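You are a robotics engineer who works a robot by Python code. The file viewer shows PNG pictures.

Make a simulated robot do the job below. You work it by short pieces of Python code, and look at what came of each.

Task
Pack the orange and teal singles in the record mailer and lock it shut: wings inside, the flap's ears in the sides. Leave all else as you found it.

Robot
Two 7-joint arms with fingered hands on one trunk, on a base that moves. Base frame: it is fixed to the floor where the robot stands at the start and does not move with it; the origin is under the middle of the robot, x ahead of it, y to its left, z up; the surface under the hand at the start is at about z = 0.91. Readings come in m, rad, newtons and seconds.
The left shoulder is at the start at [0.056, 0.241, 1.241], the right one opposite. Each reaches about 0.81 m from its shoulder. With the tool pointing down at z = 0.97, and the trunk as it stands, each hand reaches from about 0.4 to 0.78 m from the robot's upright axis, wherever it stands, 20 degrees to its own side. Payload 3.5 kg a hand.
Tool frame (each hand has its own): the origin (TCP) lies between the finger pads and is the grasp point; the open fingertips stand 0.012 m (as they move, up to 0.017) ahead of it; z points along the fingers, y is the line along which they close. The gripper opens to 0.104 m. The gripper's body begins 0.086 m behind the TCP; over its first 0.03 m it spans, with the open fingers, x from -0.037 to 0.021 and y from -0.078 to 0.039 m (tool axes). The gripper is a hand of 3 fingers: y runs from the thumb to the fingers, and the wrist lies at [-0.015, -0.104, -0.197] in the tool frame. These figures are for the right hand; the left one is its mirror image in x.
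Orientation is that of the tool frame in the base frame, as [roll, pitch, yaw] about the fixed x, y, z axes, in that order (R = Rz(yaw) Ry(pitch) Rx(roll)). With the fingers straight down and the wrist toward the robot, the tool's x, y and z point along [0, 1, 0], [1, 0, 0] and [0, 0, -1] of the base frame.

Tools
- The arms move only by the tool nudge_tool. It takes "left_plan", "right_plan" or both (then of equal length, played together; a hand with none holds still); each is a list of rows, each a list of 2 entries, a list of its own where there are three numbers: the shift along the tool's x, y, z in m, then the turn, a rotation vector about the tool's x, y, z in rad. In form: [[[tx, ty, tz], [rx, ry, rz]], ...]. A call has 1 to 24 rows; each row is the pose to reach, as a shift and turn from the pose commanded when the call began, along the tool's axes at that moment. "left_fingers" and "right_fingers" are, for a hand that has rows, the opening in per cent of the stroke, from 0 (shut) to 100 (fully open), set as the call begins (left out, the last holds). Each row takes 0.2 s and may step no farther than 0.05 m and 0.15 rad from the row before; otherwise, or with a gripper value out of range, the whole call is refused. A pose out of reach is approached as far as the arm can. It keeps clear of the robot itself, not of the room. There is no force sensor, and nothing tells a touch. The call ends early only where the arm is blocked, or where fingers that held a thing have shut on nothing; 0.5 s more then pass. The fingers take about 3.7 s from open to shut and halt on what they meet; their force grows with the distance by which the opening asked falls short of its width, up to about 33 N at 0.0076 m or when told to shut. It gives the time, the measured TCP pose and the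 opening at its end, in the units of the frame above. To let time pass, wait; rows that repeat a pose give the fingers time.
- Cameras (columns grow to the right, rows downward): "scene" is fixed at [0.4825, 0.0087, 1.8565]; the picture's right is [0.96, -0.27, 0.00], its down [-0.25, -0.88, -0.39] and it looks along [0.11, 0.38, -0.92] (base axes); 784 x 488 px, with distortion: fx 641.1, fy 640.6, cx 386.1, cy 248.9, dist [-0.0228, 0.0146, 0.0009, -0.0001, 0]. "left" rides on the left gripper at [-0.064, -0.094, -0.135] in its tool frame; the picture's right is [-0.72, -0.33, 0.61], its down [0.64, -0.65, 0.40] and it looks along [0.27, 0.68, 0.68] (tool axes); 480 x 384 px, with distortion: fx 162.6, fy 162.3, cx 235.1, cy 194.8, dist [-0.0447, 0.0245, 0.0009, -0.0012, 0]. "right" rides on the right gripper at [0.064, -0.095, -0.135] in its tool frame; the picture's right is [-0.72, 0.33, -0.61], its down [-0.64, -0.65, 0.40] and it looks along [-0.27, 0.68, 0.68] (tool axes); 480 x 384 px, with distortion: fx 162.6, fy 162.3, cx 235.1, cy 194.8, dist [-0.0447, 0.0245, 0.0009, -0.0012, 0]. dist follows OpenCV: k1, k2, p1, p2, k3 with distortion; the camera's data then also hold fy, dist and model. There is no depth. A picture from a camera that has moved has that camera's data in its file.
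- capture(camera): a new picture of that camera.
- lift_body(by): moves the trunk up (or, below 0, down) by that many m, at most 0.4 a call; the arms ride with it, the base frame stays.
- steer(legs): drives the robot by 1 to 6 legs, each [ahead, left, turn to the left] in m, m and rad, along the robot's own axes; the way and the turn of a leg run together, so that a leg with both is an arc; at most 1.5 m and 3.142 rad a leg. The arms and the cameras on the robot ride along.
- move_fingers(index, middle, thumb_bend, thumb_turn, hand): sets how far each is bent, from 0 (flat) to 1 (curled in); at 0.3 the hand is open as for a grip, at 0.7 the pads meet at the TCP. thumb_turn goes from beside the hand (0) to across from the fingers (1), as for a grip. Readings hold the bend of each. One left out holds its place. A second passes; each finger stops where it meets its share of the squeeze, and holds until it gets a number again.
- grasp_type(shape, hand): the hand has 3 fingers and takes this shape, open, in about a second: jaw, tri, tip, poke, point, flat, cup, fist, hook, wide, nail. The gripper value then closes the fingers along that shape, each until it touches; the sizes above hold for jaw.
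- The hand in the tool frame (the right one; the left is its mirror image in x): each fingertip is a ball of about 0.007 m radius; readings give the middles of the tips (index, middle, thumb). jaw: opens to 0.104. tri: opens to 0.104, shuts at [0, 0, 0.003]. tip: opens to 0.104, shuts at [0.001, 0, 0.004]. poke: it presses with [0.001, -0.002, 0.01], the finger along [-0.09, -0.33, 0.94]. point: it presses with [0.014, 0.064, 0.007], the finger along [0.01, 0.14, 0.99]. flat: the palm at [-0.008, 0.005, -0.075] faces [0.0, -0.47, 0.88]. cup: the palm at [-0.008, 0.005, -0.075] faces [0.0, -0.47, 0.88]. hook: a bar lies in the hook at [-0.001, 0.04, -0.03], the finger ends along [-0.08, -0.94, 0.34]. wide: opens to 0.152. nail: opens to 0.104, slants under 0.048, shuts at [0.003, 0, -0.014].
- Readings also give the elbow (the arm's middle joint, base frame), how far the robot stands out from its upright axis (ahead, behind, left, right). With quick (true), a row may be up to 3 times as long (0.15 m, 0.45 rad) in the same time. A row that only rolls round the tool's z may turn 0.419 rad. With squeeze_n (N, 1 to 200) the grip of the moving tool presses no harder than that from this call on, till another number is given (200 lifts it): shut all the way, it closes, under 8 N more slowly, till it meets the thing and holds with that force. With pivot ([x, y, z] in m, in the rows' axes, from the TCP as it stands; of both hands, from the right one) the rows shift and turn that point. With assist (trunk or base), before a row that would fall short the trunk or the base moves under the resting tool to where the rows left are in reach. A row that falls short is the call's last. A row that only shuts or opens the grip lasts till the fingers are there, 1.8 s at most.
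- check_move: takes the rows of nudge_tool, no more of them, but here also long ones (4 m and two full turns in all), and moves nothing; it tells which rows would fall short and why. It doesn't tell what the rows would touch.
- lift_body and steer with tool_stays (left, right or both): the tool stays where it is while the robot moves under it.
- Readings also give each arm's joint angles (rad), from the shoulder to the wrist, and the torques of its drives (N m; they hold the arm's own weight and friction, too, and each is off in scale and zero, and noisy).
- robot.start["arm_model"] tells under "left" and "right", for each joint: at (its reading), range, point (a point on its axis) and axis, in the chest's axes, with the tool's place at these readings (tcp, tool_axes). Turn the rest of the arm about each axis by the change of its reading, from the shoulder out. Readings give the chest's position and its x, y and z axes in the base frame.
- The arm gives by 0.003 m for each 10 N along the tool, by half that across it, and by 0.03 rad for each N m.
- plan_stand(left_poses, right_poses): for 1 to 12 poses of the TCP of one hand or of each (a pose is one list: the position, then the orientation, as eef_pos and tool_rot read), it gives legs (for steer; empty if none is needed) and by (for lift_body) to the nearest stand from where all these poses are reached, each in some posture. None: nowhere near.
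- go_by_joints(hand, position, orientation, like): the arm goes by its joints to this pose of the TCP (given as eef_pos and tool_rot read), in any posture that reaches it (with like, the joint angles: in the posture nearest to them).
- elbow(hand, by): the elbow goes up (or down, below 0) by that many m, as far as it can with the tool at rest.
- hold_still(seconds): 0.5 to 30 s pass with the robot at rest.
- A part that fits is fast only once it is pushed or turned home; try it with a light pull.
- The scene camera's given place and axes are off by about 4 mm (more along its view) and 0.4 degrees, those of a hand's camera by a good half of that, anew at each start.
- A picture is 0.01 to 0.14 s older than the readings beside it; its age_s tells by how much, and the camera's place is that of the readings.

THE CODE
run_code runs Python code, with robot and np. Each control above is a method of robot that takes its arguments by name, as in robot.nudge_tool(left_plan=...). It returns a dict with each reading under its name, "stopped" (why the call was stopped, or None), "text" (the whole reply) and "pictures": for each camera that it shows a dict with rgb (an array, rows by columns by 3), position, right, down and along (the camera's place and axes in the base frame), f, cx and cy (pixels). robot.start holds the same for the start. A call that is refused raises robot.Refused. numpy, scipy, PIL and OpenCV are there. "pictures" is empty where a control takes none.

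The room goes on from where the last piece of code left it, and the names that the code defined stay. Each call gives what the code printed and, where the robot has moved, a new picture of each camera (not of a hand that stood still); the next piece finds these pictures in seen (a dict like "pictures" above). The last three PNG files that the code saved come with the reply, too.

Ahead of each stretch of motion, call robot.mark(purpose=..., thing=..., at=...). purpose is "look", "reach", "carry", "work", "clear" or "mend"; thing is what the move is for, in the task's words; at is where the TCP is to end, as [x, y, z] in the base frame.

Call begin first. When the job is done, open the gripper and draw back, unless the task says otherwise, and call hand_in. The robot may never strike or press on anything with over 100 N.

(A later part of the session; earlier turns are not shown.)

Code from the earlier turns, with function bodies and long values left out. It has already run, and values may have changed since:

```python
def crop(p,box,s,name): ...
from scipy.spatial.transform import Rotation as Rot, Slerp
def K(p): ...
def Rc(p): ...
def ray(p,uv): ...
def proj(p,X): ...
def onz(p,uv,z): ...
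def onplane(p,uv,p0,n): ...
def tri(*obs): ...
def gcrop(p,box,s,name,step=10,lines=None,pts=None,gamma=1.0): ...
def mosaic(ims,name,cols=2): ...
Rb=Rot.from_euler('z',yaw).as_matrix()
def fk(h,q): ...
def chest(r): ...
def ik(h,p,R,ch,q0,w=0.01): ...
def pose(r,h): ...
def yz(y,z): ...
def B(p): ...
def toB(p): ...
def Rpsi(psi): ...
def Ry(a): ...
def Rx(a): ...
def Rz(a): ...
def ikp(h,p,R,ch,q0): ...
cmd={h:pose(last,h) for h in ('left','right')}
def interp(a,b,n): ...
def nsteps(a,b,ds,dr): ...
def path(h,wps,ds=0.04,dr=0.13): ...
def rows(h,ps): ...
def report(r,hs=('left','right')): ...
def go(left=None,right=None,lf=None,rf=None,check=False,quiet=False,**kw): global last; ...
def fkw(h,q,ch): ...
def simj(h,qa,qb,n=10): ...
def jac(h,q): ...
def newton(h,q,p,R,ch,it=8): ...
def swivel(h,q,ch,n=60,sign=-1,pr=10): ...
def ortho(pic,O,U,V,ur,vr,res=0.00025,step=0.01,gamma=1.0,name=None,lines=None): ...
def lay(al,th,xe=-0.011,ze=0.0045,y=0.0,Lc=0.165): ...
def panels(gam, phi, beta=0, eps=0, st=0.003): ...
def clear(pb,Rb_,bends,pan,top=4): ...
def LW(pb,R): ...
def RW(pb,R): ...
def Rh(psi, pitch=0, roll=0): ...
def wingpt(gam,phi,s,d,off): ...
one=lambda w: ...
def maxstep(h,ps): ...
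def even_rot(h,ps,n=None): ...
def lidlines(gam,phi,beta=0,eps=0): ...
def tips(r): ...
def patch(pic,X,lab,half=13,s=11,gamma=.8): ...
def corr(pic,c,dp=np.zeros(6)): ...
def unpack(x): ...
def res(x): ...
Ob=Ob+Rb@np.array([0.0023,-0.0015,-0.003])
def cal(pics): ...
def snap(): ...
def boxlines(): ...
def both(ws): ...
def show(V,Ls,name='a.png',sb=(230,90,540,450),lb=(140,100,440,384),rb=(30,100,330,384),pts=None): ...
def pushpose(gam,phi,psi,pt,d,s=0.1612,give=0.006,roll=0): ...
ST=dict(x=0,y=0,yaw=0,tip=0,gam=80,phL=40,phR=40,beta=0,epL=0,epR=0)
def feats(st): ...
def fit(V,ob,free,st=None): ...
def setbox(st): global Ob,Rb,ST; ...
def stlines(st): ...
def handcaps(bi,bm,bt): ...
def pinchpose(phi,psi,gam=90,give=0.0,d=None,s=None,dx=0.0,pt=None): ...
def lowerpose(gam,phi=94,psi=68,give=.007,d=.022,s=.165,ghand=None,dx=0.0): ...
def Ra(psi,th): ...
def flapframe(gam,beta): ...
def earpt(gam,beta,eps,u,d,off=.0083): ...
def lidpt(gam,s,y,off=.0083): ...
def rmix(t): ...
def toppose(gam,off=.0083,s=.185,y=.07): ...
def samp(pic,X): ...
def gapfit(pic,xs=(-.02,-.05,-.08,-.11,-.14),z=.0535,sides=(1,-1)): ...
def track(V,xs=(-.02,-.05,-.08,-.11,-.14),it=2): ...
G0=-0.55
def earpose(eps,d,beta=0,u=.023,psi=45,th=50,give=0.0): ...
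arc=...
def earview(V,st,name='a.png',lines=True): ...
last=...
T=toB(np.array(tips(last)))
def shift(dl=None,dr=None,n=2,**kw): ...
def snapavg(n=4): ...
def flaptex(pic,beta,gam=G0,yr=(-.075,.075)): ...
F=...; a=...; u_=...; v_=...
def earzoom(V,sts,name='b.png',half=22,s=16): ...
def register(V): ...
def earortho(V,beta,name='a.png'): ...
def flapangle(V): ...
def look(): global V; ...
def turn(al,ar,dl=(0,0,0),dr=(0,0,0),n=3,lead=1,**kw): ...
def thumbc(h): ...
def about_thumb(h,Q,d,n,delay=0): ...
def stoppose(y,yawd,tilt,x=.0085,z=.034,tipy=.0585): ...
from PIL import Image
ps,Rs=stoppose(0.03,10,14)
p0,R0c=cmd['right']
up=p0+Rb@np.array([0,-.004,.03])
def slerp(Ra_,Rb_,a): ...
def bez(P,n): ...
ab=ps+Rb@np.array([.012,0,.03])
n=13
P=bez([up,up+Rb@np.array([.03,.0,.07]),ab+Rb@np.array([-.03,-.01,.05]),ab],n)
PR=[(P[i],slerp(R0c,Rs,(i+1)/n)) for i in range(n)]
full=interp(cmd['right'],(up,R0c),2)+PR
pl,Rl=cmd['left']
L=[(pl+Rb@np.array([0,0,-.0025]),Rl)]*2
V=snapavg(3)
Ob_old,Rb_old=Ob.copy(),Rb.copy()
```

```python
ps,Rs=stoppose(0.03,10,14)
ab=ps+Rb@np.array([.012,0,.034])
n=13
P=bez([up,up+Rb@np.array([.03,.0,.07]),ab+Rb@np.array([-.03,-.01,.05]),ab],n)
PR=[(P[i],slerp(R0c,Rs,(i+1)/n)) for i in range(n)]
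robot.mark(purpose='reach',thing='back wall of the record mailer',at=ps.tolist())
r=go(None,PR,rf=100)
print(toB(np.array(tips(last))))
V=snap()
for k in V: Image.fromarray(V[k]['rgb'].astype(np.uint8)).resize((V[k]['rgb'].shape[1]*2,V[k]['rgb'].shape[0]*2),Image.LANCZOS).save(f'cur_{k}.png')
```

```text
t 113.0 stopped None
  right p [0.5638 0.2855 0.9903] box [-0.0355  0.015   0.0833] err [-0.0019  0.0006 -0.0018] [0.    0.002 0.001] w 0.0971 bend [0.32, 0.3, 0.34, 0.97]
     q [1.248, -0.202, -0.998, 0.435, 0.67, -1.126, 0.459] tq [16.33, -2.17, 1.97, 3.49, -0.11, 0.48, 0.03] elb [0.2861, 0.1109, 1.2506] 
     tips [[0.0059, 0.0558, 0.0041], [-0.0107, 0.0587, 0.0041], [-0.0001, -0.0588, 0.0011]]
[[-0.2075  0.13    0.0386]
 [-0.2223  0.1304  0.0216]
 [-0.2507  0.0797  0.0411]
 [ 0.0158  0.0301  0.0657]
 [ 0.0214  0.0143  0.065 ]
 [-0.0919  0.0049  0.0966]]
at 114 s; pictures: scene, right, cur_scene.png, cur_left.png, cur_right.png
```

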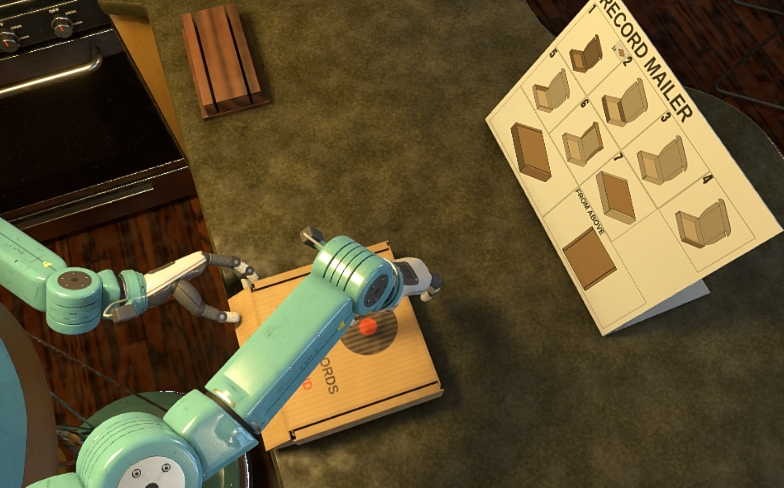

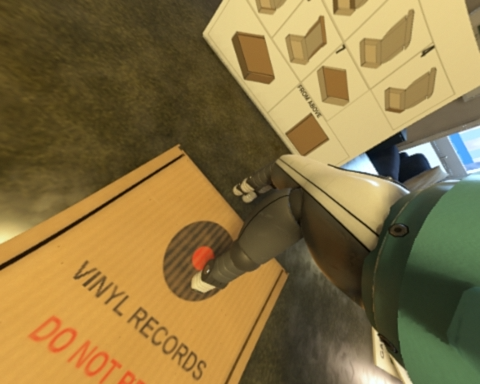

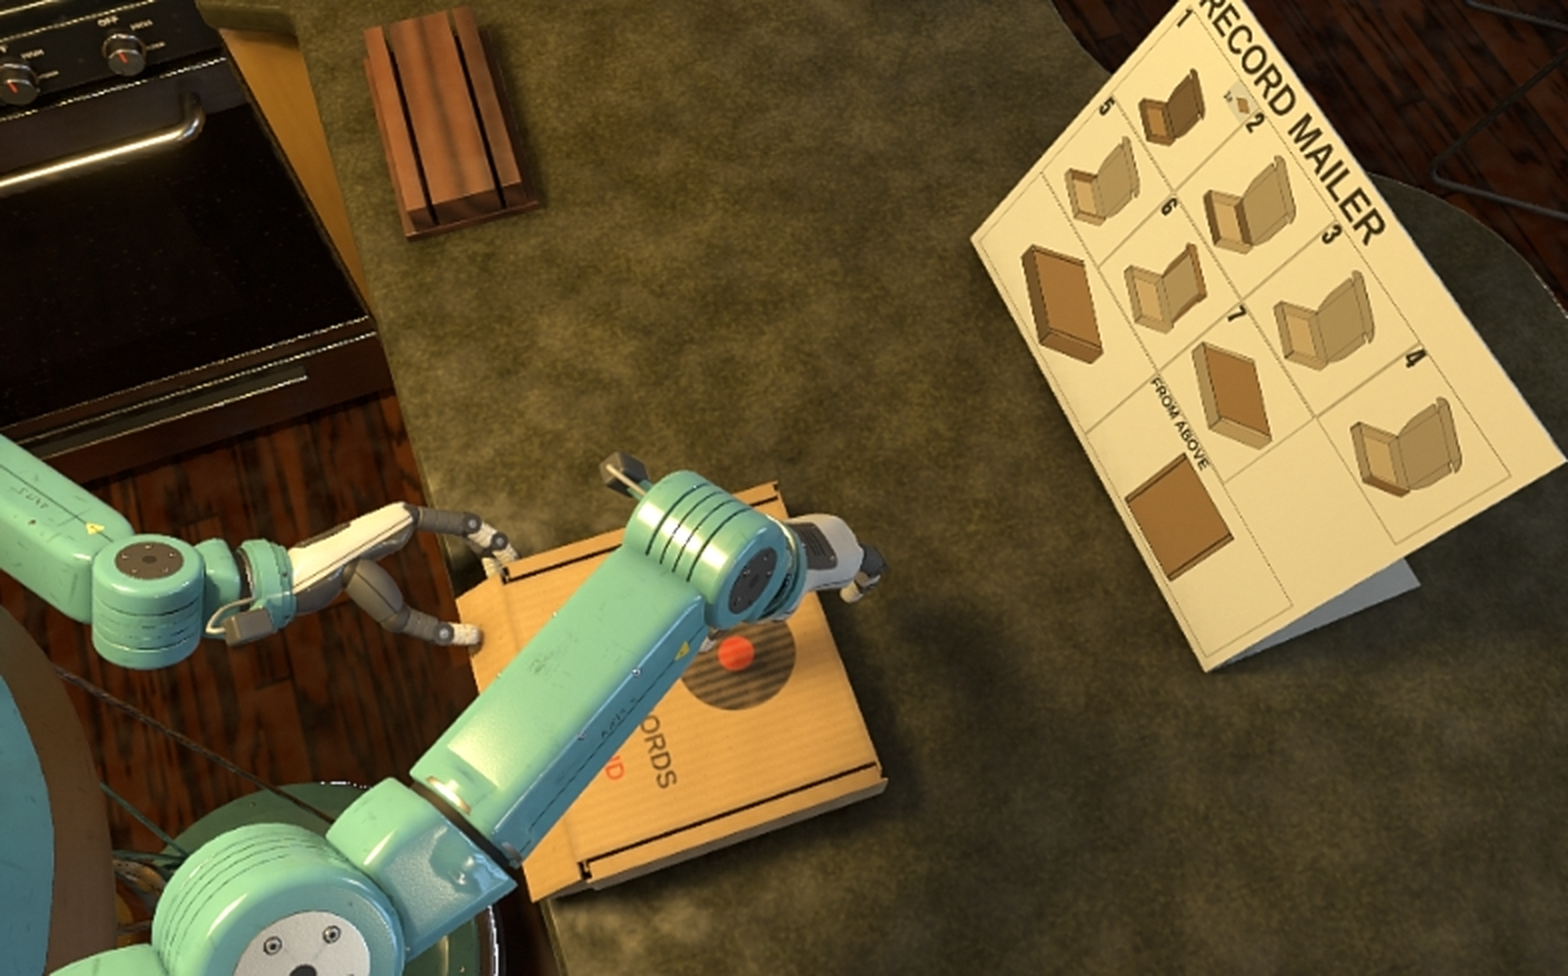

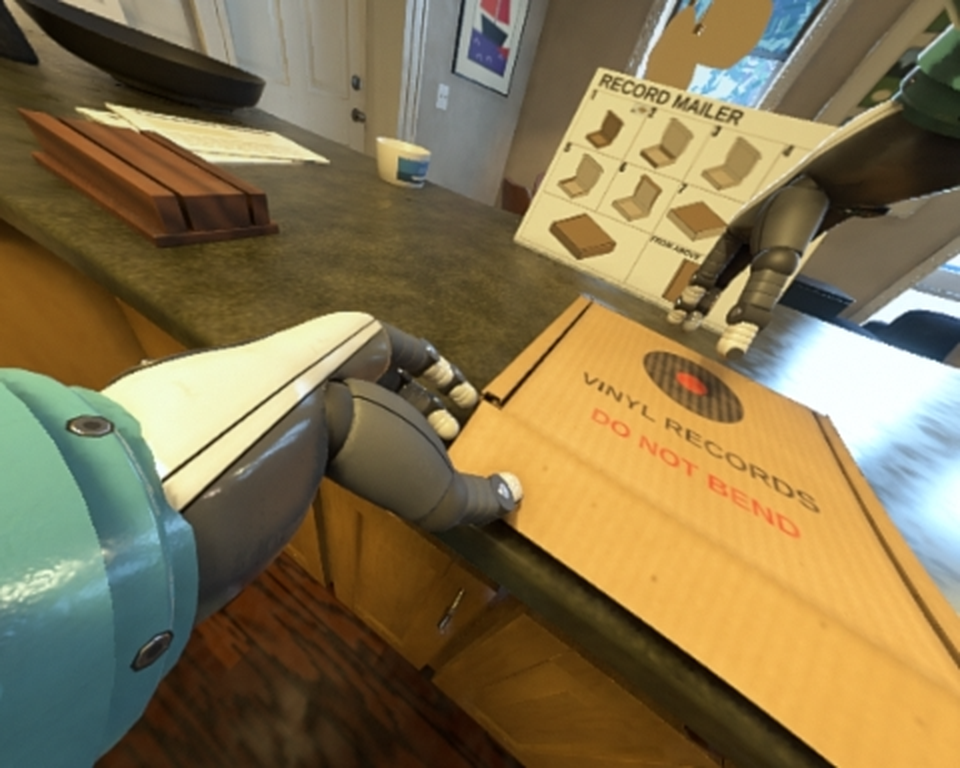

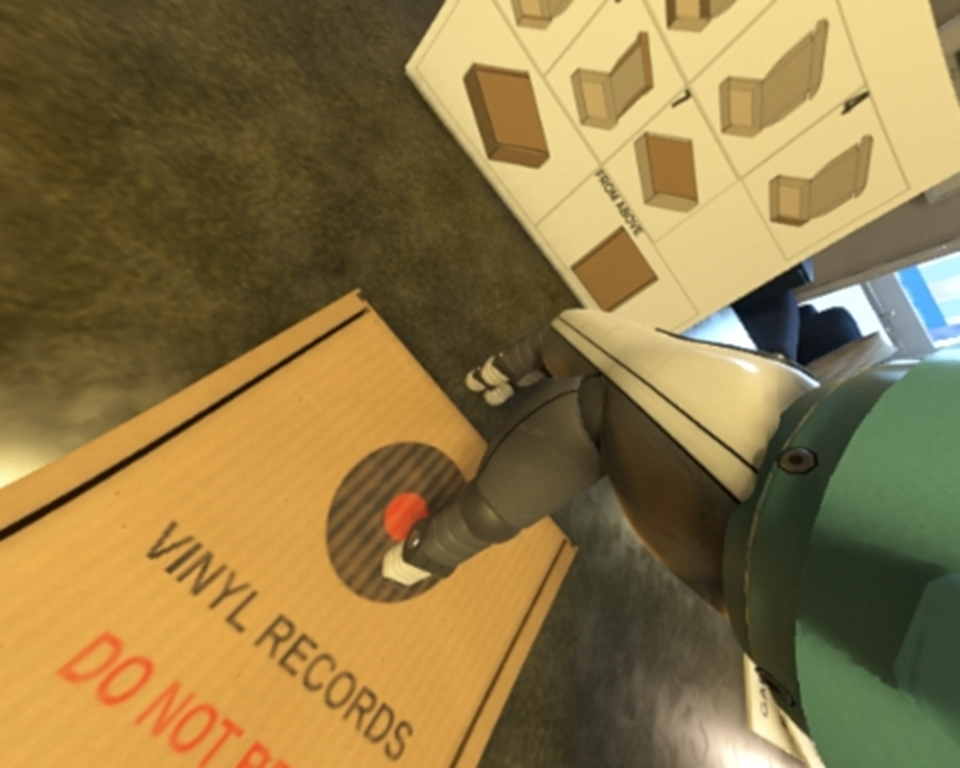

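```python
c=robot.capture(camera='scene')
print(c['right_fingertips'],c['right_bend'],c['left_fingertips'])
T=toB(np.array(tips(c))); print(T)
F,u_,v_=flapframe(G0,31)
tc=toB(thumbc('left')); print('cmd thumb',tc,(tc-F)@u_,(tc-F)@v_,'meas',(T[2]-F)@u_,(T[2]-F)@v_)
def arc(betas,us,vs,rolls,pitches,y=None):
    o=[]
    for b,u,v,ro,pi_ in zip(betas,us,vs,rolls,pitches):
        F,u_,v_=flapframe(G0,b); t=F+u*u_+v*v_; t[1]=ARC['y'] if y is None else y
        R=Rb@Ry(-pi_)@Rx(ro)@ARC['R']
        o.append((B(t)-R@np.array([0,-.0243,.003]),R))
    return o
ARC=dict(y=tc[1],R=Rb.T@cmd['left'][1],u=(tc-F)@u_,v=(tc-F)@v_)
n=9
a=np.linspace(0,1,n+1)[1:]
PL=arc(31+59*a,ARC['u']+(0.034-ARC['u'])*a,ARC['v']+(-0.003-ARC['v'])*a,15*a,15*a)
for p,R in PL:
    t=[toB(p+R@np.array(v)) for v in c['left_fingertips']]
    print(toB(p).round(3), np.round(t,4).tolist(), 'wrist',toB(p+R@np.array([.015,-.104,-.197])).round(3))
go(PL,None,check=True)
```

```text
Traceback (most recent call last):
  File "code84", line 2, in <module>
    print(c['right_fingertips'],c['right_bend'],c['left_fingertips'])
          ~^^^^^^^^^^^^^^^^^^^^
KeyError: 'right_fingertips'
at 116 s; pictures: none, as the robot has not moved
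```

```python
print(list(c.keys()))
c=last
T=toB(np.array(tips(c))); print(T)
F,u_,v_=flapframe(G0,31)
tc=toB(thumbc('left')); print('cmd thumb',tc,(tc-F)@u_,(tc-F)@v_,'meas',(T[2]-F)@u_,(T[2]-F)@v_)
def arc(betas,us,vs,rolls,pitches,y=None):
    o=[]
    for b,u,v,ro,pi_ in zip(betas,us,vs,rolls,pitches):
        F,u_,v_=flapframe(G0,b); t=F+u*u_+v*v_; t[1]=ARC['y'] if y is None else y
        R=Rb@Ry(-pi_)@Rx(ro)@ARC['R']
        o.append((B(t)-R@np.array([0,-.0243,.003]),R))
    return o
ARC=dict(y=tc[1],R=Rb.T@cmd['left'][1],u=(tc-F)@u_,v=(tc-F)@v_)
n=9
a=np.linspace(0,1,n+1)[1:]
PL=arc(31+59*a,ARC['u']+(0.034-ARC['u'])*a,ARC['v']+(-0.003-ARC['v'])*a,15*a,15*a)
for p,R in PL:
    t=[toB(p+R@np.array(v)) for v in c['left_fingertips']]
    print(toB(p).round(3), np.round(t,4).tolist(), 'wrist',toB(p+R@np.array([.015,-.104,-.197])).round(3))
go(PL,None,check=True)
```

```text
['stopped', 'text', 'taken', 'pictures']
[[-0.2075  0.13    0.0386]
 [-0.2223  0.1304  0.0216]
 [-0.2507  0.0797  0.0411]
 [ 0.0158  0.0301  0.0657]
 [ 0.0214  0.0143  0.065 ]
 [-0.0919  0.0049  0.0966]]
cmd thumb [-0.2511  0.0834  0.0346] 0.03790646510290753 -0.002700385544827894 meas 0.03412810537020441 -0.008020017790485013
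[-0.235  0.104  0.033] [[-0.2036, 0.1321, 0.0348], [-0.2179, 0.1331, 0.0173], [-0.2466, 0.0817, 0.0344]] wrist [-0.431  0.129  0.137]
[-0.232  0.104  0.031] [[-0.2009, 0.132, 0.0344], [-0.2147, 0.1335, 0.0166], [-0.2438, 0.0816, 0.0313]] wrist [-0.431  0.126  0.13 ]
[-0.229  0.104  0.029] [[-0.1981, 0.1319, 0.0344], [-0.2113, 0.1338, 0.0162], [-0.2407, 0.0816, 0.0286]] wrist [-0.431  0.123  0.123]
[-0.226  0.104  0.027] [[-0.1951, 0.1317, 0.0348], [-0.2078, 0.1341, 0.0163], [-0.2374, 0.0815, 0.0263]] wrist [-0.431  0.119  0.116]
[-0.223  0.104  0.027] [[-0.192, 0.1315, 0.0356], [-0.2043, 0.1344, 0.0168], [-0.2339, 0.0814, 0.0244]] wrist [-0.43   0.116  0.109]
[-0.219  0.104  0.026] [[-0.1889, 0.1313, 0.0367], [-0.2006, 0.1347, 0.0177], [-0.2302, 0.0813, 0.0229]] wrist [-0.429  0.112  0.103]
[-0.216  0.103  0.026] [[-0.1859, 0.131, 0.0384], [-0.197, 0.1349, 0.0191], [-0.2264, 0.0812, 0.0219]] wrist [-0.427  0.109  0.097]
[-0.212  0.103  0.026] [[-0.1829, 0.1306, 0.0404], [-0.1935, 0.135, 0.0209], [-0.2226, 0.0811, 0.0213]] wrist [-0.426  0.106  0.091]
[-0.209  0.103  0.027] [[-0.18, 0.1303, 0.0428], [-0.1901, 0.1351, 0.0232], [-0.2188, 0.081, 0.0212]] wrist [-0.424  0.102  0.086]
every row is in reach
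left fingertips at the last pose, as now bent (base frame): [[0.413, 0.393, 0.95], [0.402, 0.396, 0.93], [0.377, 0.342, 0.929]]
at 118 s; pictures: scene
```

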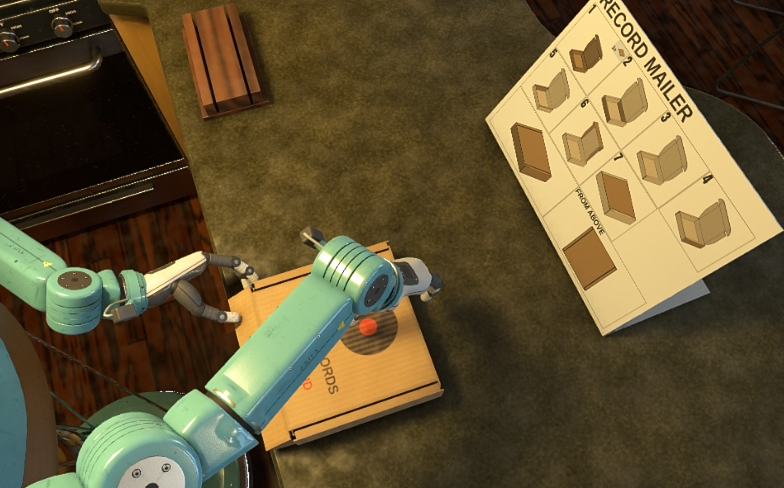

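```python
pe=ps+Rb@np.array([.002,0,-.002])
robot.mark(purpose='reach',thing='back wall of the record mailer',at=pe.tolist())
r=go(None,[(ps+Rb@np.array([.008,0,.02]),Rs),(ps+Rb@np.array([.003,0,.008]),Rs),(ps+Rb@np.array([.002,0,.002]),Rs),(pe,Rs)])
print(toB(np.array(tips(last))))
V=snap()
def sv(V):
    for k in V: Image.fromarray(V[k]['rgb'].astype(np.uint8)).resize((V[k]['rgb'].shape[1]*2,V[k]['rgb'].shape[0]*2),Image.LANCZOS).save(f'cur_{k}.png')
sv(V)
```

```text
t 119.5 stopped None
  right p [0.5558 0.2832 0.9563] box [-0.0436  0.0131  0.0493] err [ 0.0001 -0.0012  0.0002] [ 0.003 -0.    -0.002] w 0.0961 bend [0.3, 0.3, 0.34, 0.97]
     q [1.234, -0.183, -1.248, 0.426, 0.864, -1.028, 0.524] tq [15.54, -1.9, 2.3, 3.15, -0.12, 0.31, 0.05] elb [0.2814, 0.1091, 1.2347] 
     tips [[0.0064, 0.0591, 0.0034], [-0.0107, 0.0587, 0.0041], [-0.0001, -0.0588, 0.0011]]
[[-0.2069  0.1315  0.0385]
 [-0.2217  0.1319  0.0214]
 [-0.2501  0.0813  0.041 ]
 [ 0.011   0.0292  0.0318]
 [ 0.0134  0.0122  0.0311]
 [-0.1001  0.0032  0.0624]]
at 120 s; pictures: scene, right, cur_scene.png, cur_left.png, cur_right.png
```

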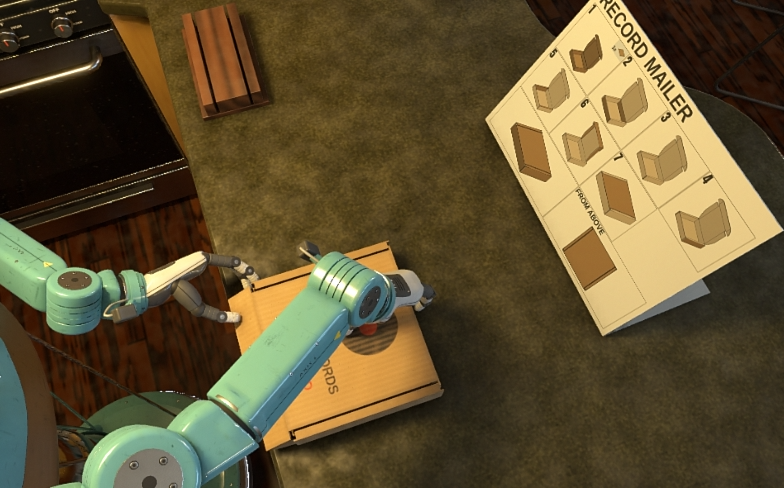

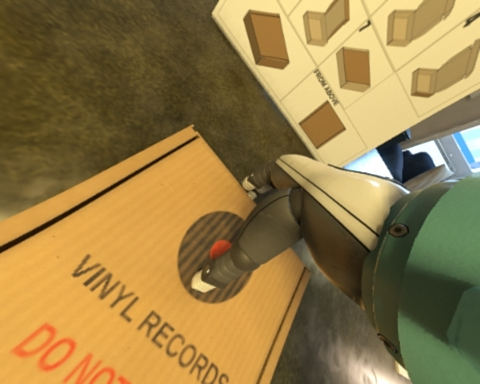

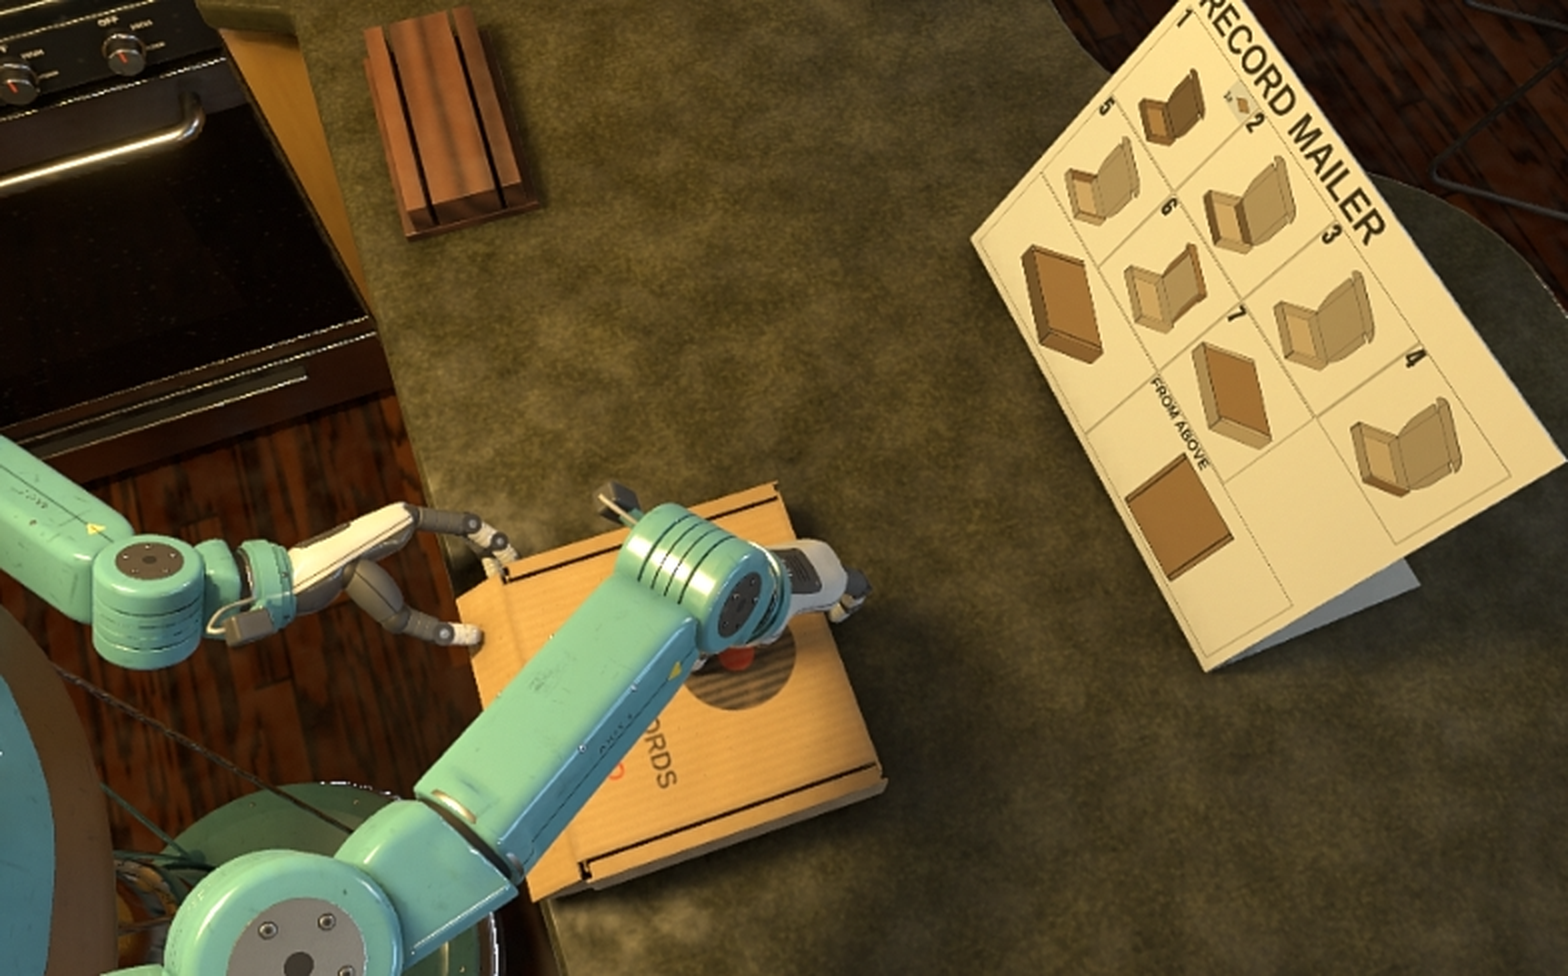

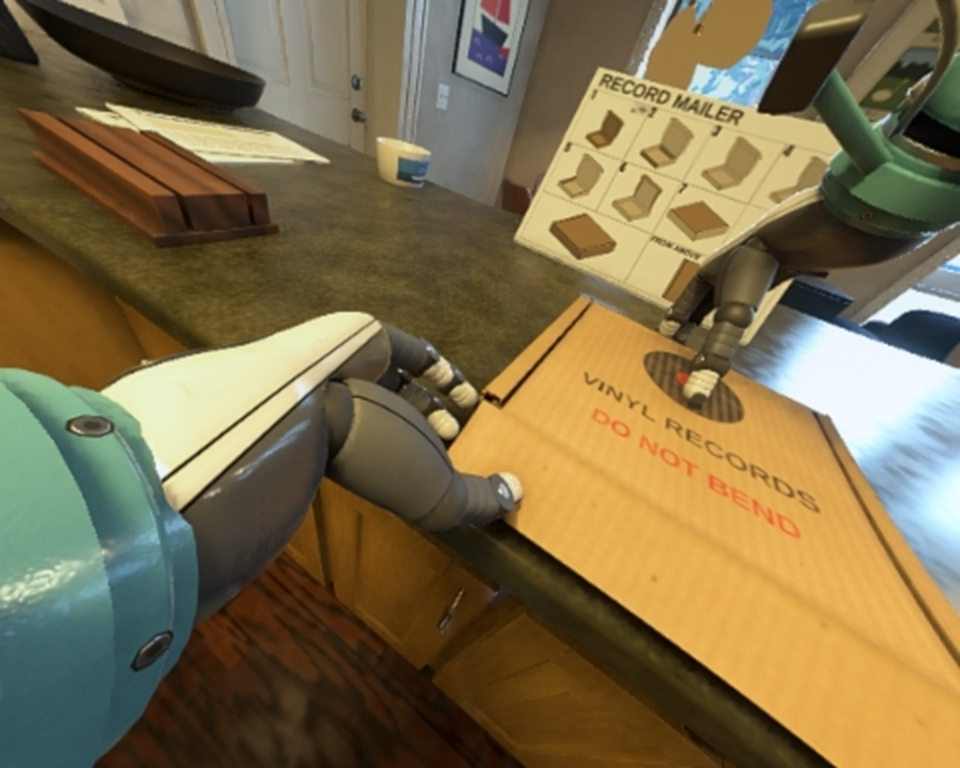

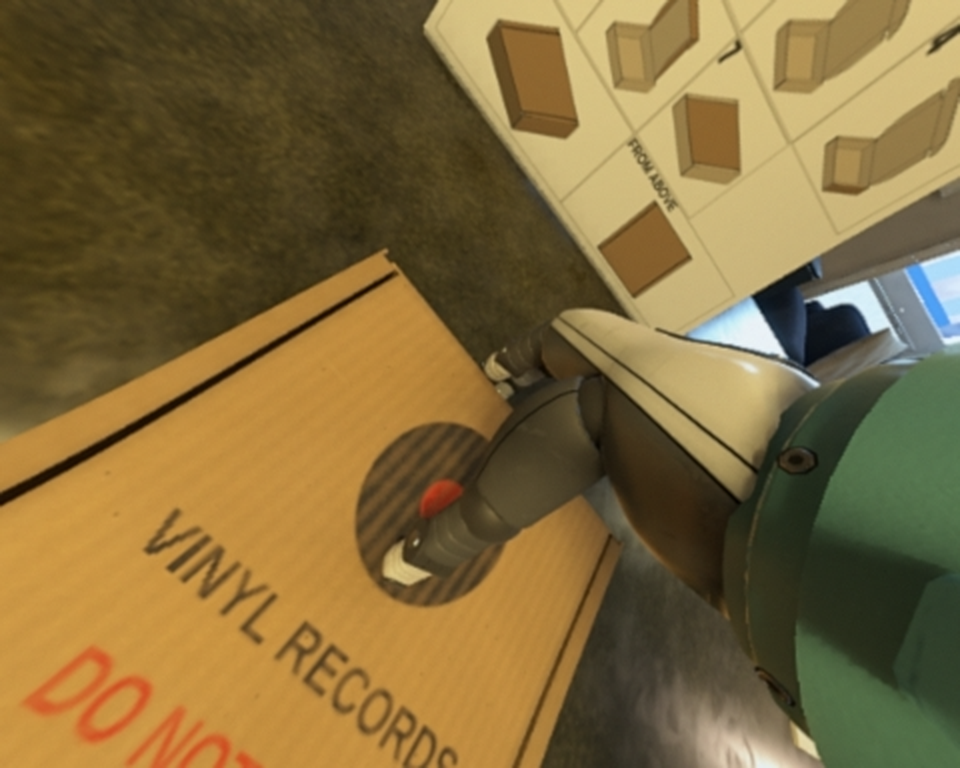

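```python
robot.mark(purpose='work',thing="flap of the record mailer, ears into the sides",at=PL[-1][0].tolist())
PRr=[(pe+Rb@np.array([-dx,0,-dz]),Rs) for dx,dz in [(.002,.001),(.0035,.002),(.0045,.002),(.0055,.002),(.006,.002),(.0065,.002)]]
r=go(PL[:6],PRr)
print(toB(np.array(tips(last))))
V=snap(); sv(V)
```

```text
t 122.2 stopped None
  left p [0.3718 0.3623 0.9372] box [-0.2234  0.1013  0.0302] err [-0.0041 -0.0024  0.0042] [-0.009  0.005 -0.014] w 0.0526 bend [0.44, 0.49, 0.52, 1.0]
     q [0.002, 0.356, -0.89, 1.861, -0.998, -1.045, 2.426] tq [4.22, 0.39, 3.51, 1.8, -0.21, -0.07, -0.22] elb [-0.0272, 0.569, 1.0477] 
     tips [[-0.0063, 0.0418, 0.0042], [0.0148, 0.0338, 0.0049], [-0.0023, -0.0262, 0.0031]]
  right p [0.5527 0.2824 0.9551] box [-0.0467  0.0125  0.0481] err [ 0.0035 -0.0017  0.001 ] [ 0.001 -0.003 -0.007] w 0.098 bend [0.28, 0.3, 0.34, 0.97]
     q [1.239, -0.127, -1.356, 0.532, 0.927, -1.035, 0.607] tq [11.21, -4.81, 2.07, 3.28, 1.2, -1.08, -0.19] elb [0.2839, 0.0912, 1.2364] 
     tips [[0.006, 0.0603, 0.002], [-0.0107, 0.0587, 0.0041], [-0.0005, -0.0604, 0.0011]]
[[-0.1927  0.1287  0.0405]
 [-0.2044  0.1321  0.0215]
 [-0.2365  0.0787  0.0256]
 [ 0.0095  0.0281  0.0317]
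 [ 0.0103  0.0113  0.0301]
 [-0.1047  0.0022  0.0615]]
at 122 s; pictures: scene, right, left, cur_scene.png, cur_left.png, cur_right.png
```

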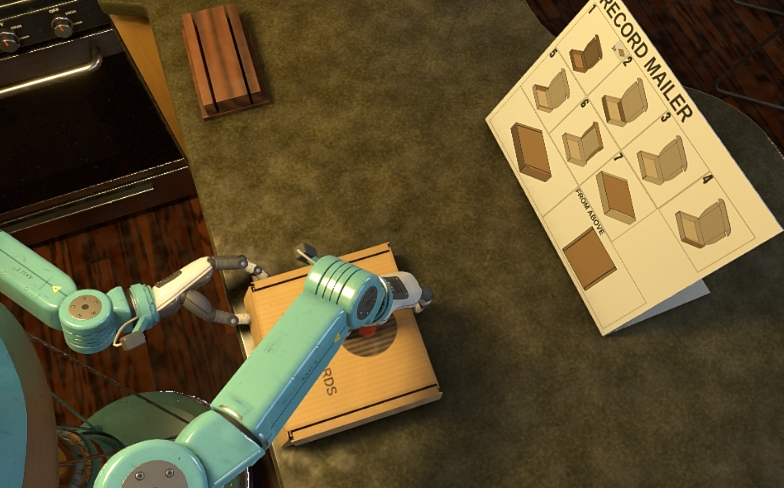

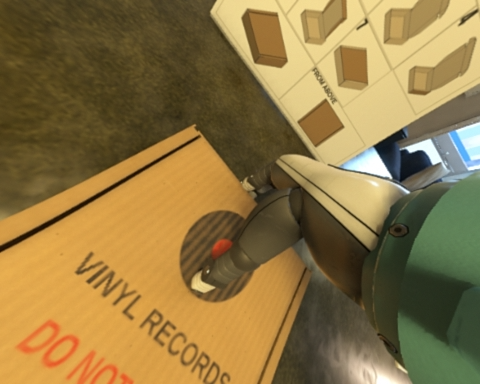

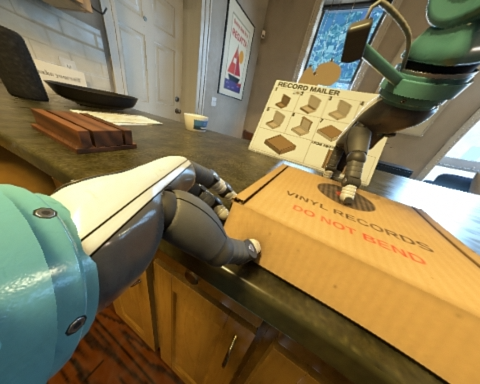

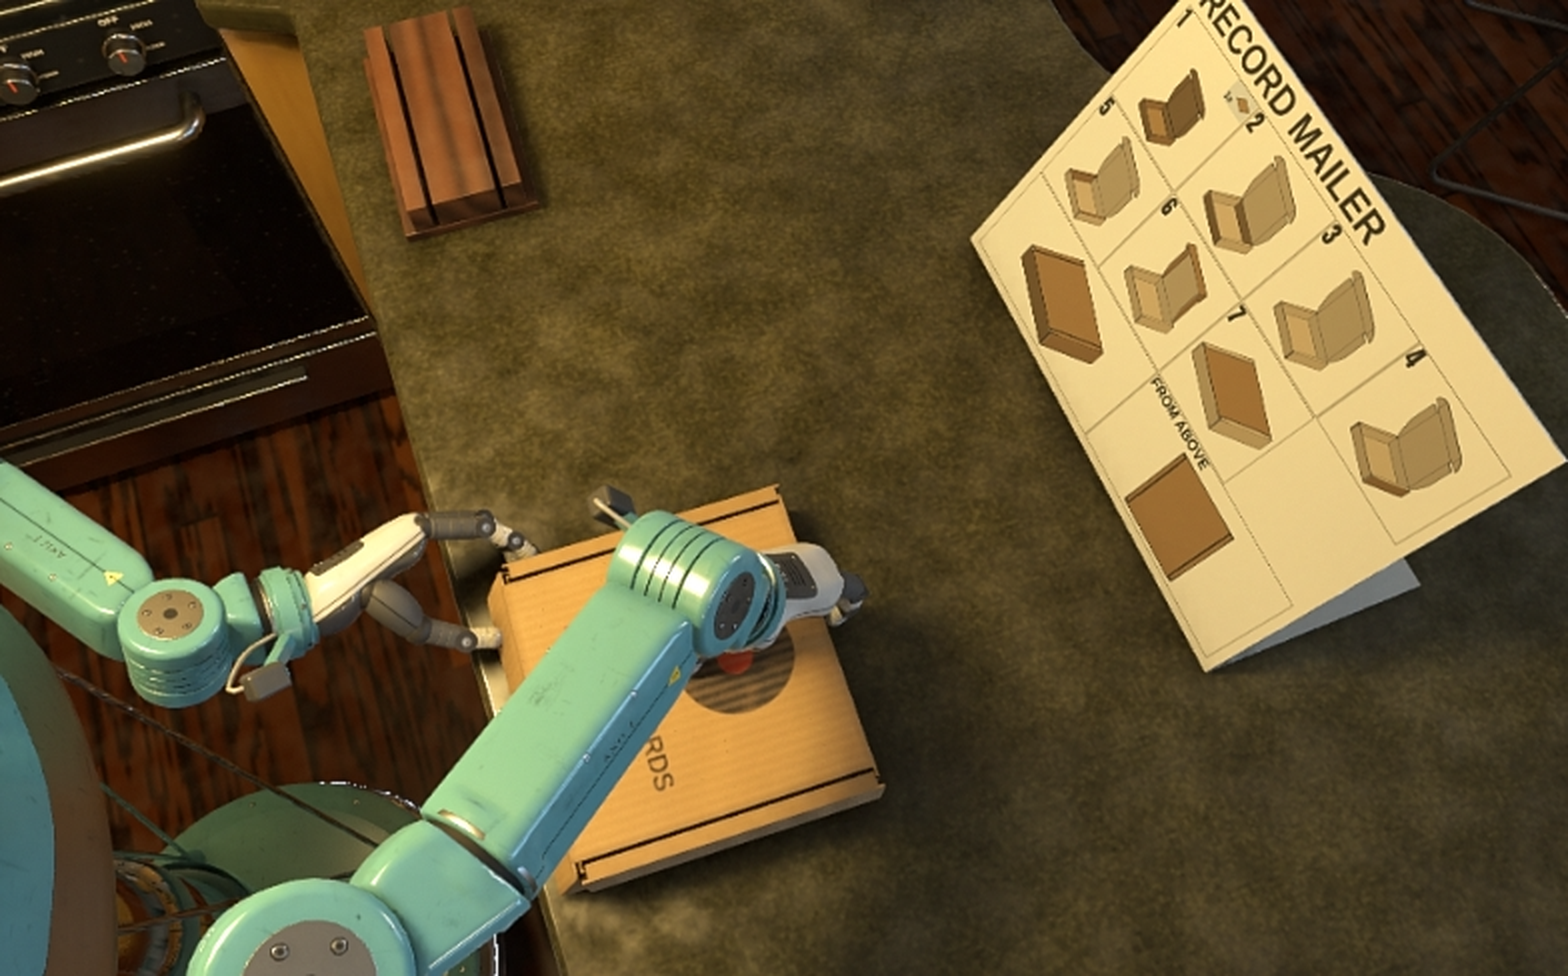

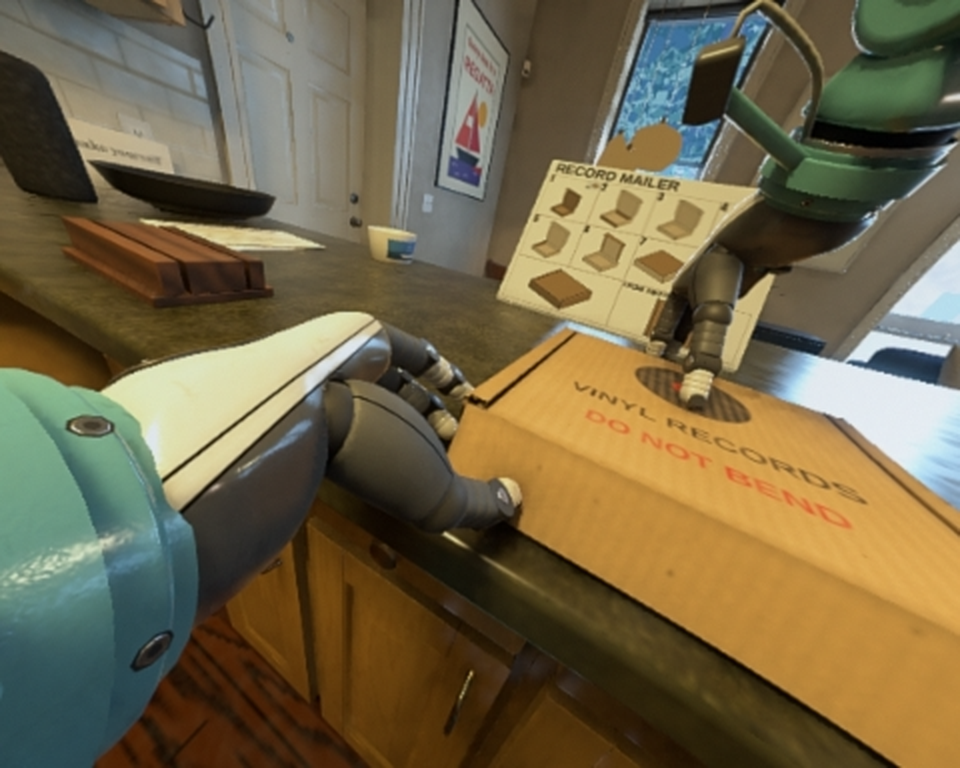

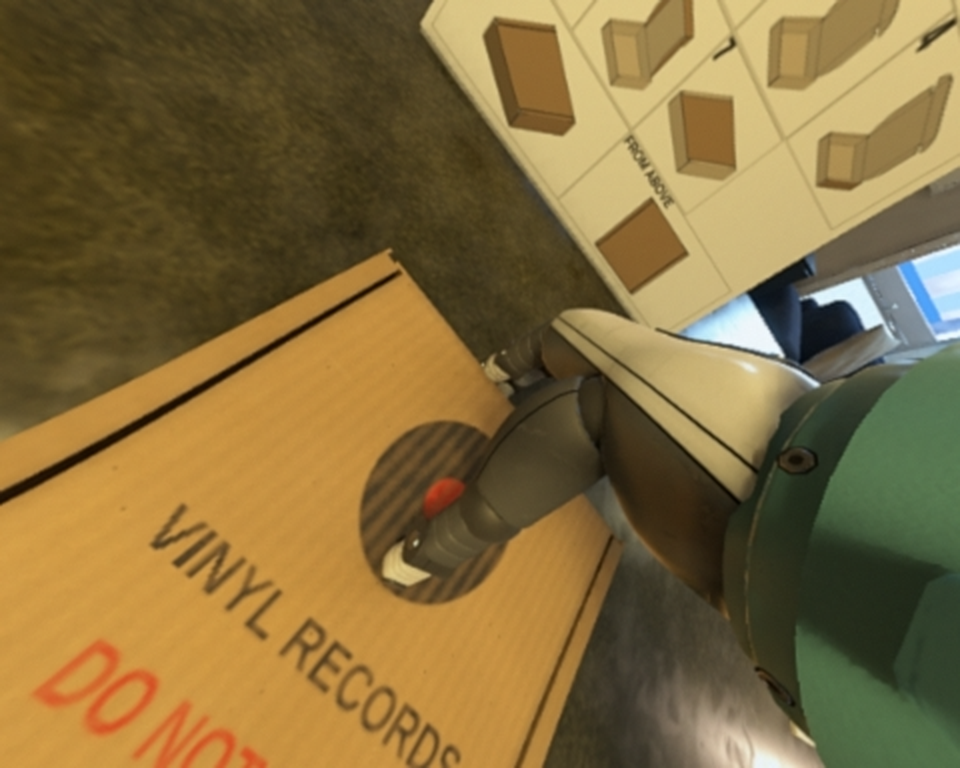

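```python
PL2=PL[6:]+[(PL[-1][0]+Rb@np.array([.003,0,0]),PL[-1][1]),(PL[-1][0]+Rb@np.array([.005,0,0]),PL[-1][1])]
robot.mark(purpose='work',thing="flap of the record mailer, pressed home",at=PL2[-1][0].tolist())
r=go(PL2,None)
report(r,['right'])
print(toB(np.array(tips(last))))
print(r['text'][:600])
V=snap(); sv(V)
```

```text
t 123.6 stopped None
  left p [0.3847 0.3615 0.9357] box [-0.2106  0.0999  0.0287] err [-0.0067 -0.0036  0.0016] [-0.005  0.004 -0.017] w 0.0543 bend [0.44, 0.49, 0.51, 1.0]
     q [0.03, 0.316, -0.909, 1.754, -1.157, -1.051, 2.484] tq [6.94, -0.95, 4.15, 3.02, -0.57, -0.08, -0.13] elb [-0.0173, 0.5573, 1.0475] 
     tips [[-0.0063, 0.0418, 0.0042], [0.0148, 0.0338, 0.0049], [-0.0004, -0.028, 0.0028]]
t 123.6 stopped None
  right p [0.5509 0.2814 0.9559] box [-0.0486  0.0116  0.0489] err [ 0.0017 -0.0027  0.0018] [ 0.001 -0.003 -0.014] w 0.0956 bend [0.31, 0.3, 0.34, 0.97]
     q [1.239, -0.124, -1.358, 0.539, 0.925, -1.038, 0.613] tq [11.35, -4.69, 2.27, 4.31, 1.22, -0.81, -0.16] elb [0.2871, 0.092, 1.2363] 
     tips [[0.0066, 0.0596, 0.0034], [-0.0107, 0.0587, 0.0041], [-0.0003, -0.0592, 0.0008]]
[[-0.1814  0.1266  0.0441]
 [-0.1915  0.1315  0.0245]
 [-0.2245  0.0774  0.0191]
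 [ 0.0067  0.0272  0.0313]
 [ 0.0084  0.0099  0.0309]
 [-0.1055  0.0021  0.0623]]
clock: 123.6
left_eef_pos: [0.3847, 0.3615, 0.9357]
left_tool_rot: [2.62, 0.923, 2.11]
left_width: 0.0543
left_shape: fingers
left_bend: [0.44, 0.49, 0.51, 1.0]
left_fingertips: [[-0.0063, 0.0418, 0.0042], [0.0148, 0.0338, 0.0049], [-0.0004, -0.028, 0.0028]]
left_joint angles: [0.03, 0.316, -0.909, 1.754, -1.157, -1.051, 2.484]
left_joint torques: [6.94, -0.95, 4.15, 3.02, -0.57, -0.08, -0.13]
left_elbow: [-0.0173, 0.5573, 1.0475]
right_eef_pos: [0.5509, 0.2814, 0.9559]
right_tool_rot: [-2.9, 0.0, 1.781]
right_width: 0.0956
right_shape: jaw
right_bend: [0.31, 0.3, 0.34, 0.97]
right_fingertips:
at 124 s; pictures: scene, left, cur_scene.png, cur_left.png, cur_right.png
```

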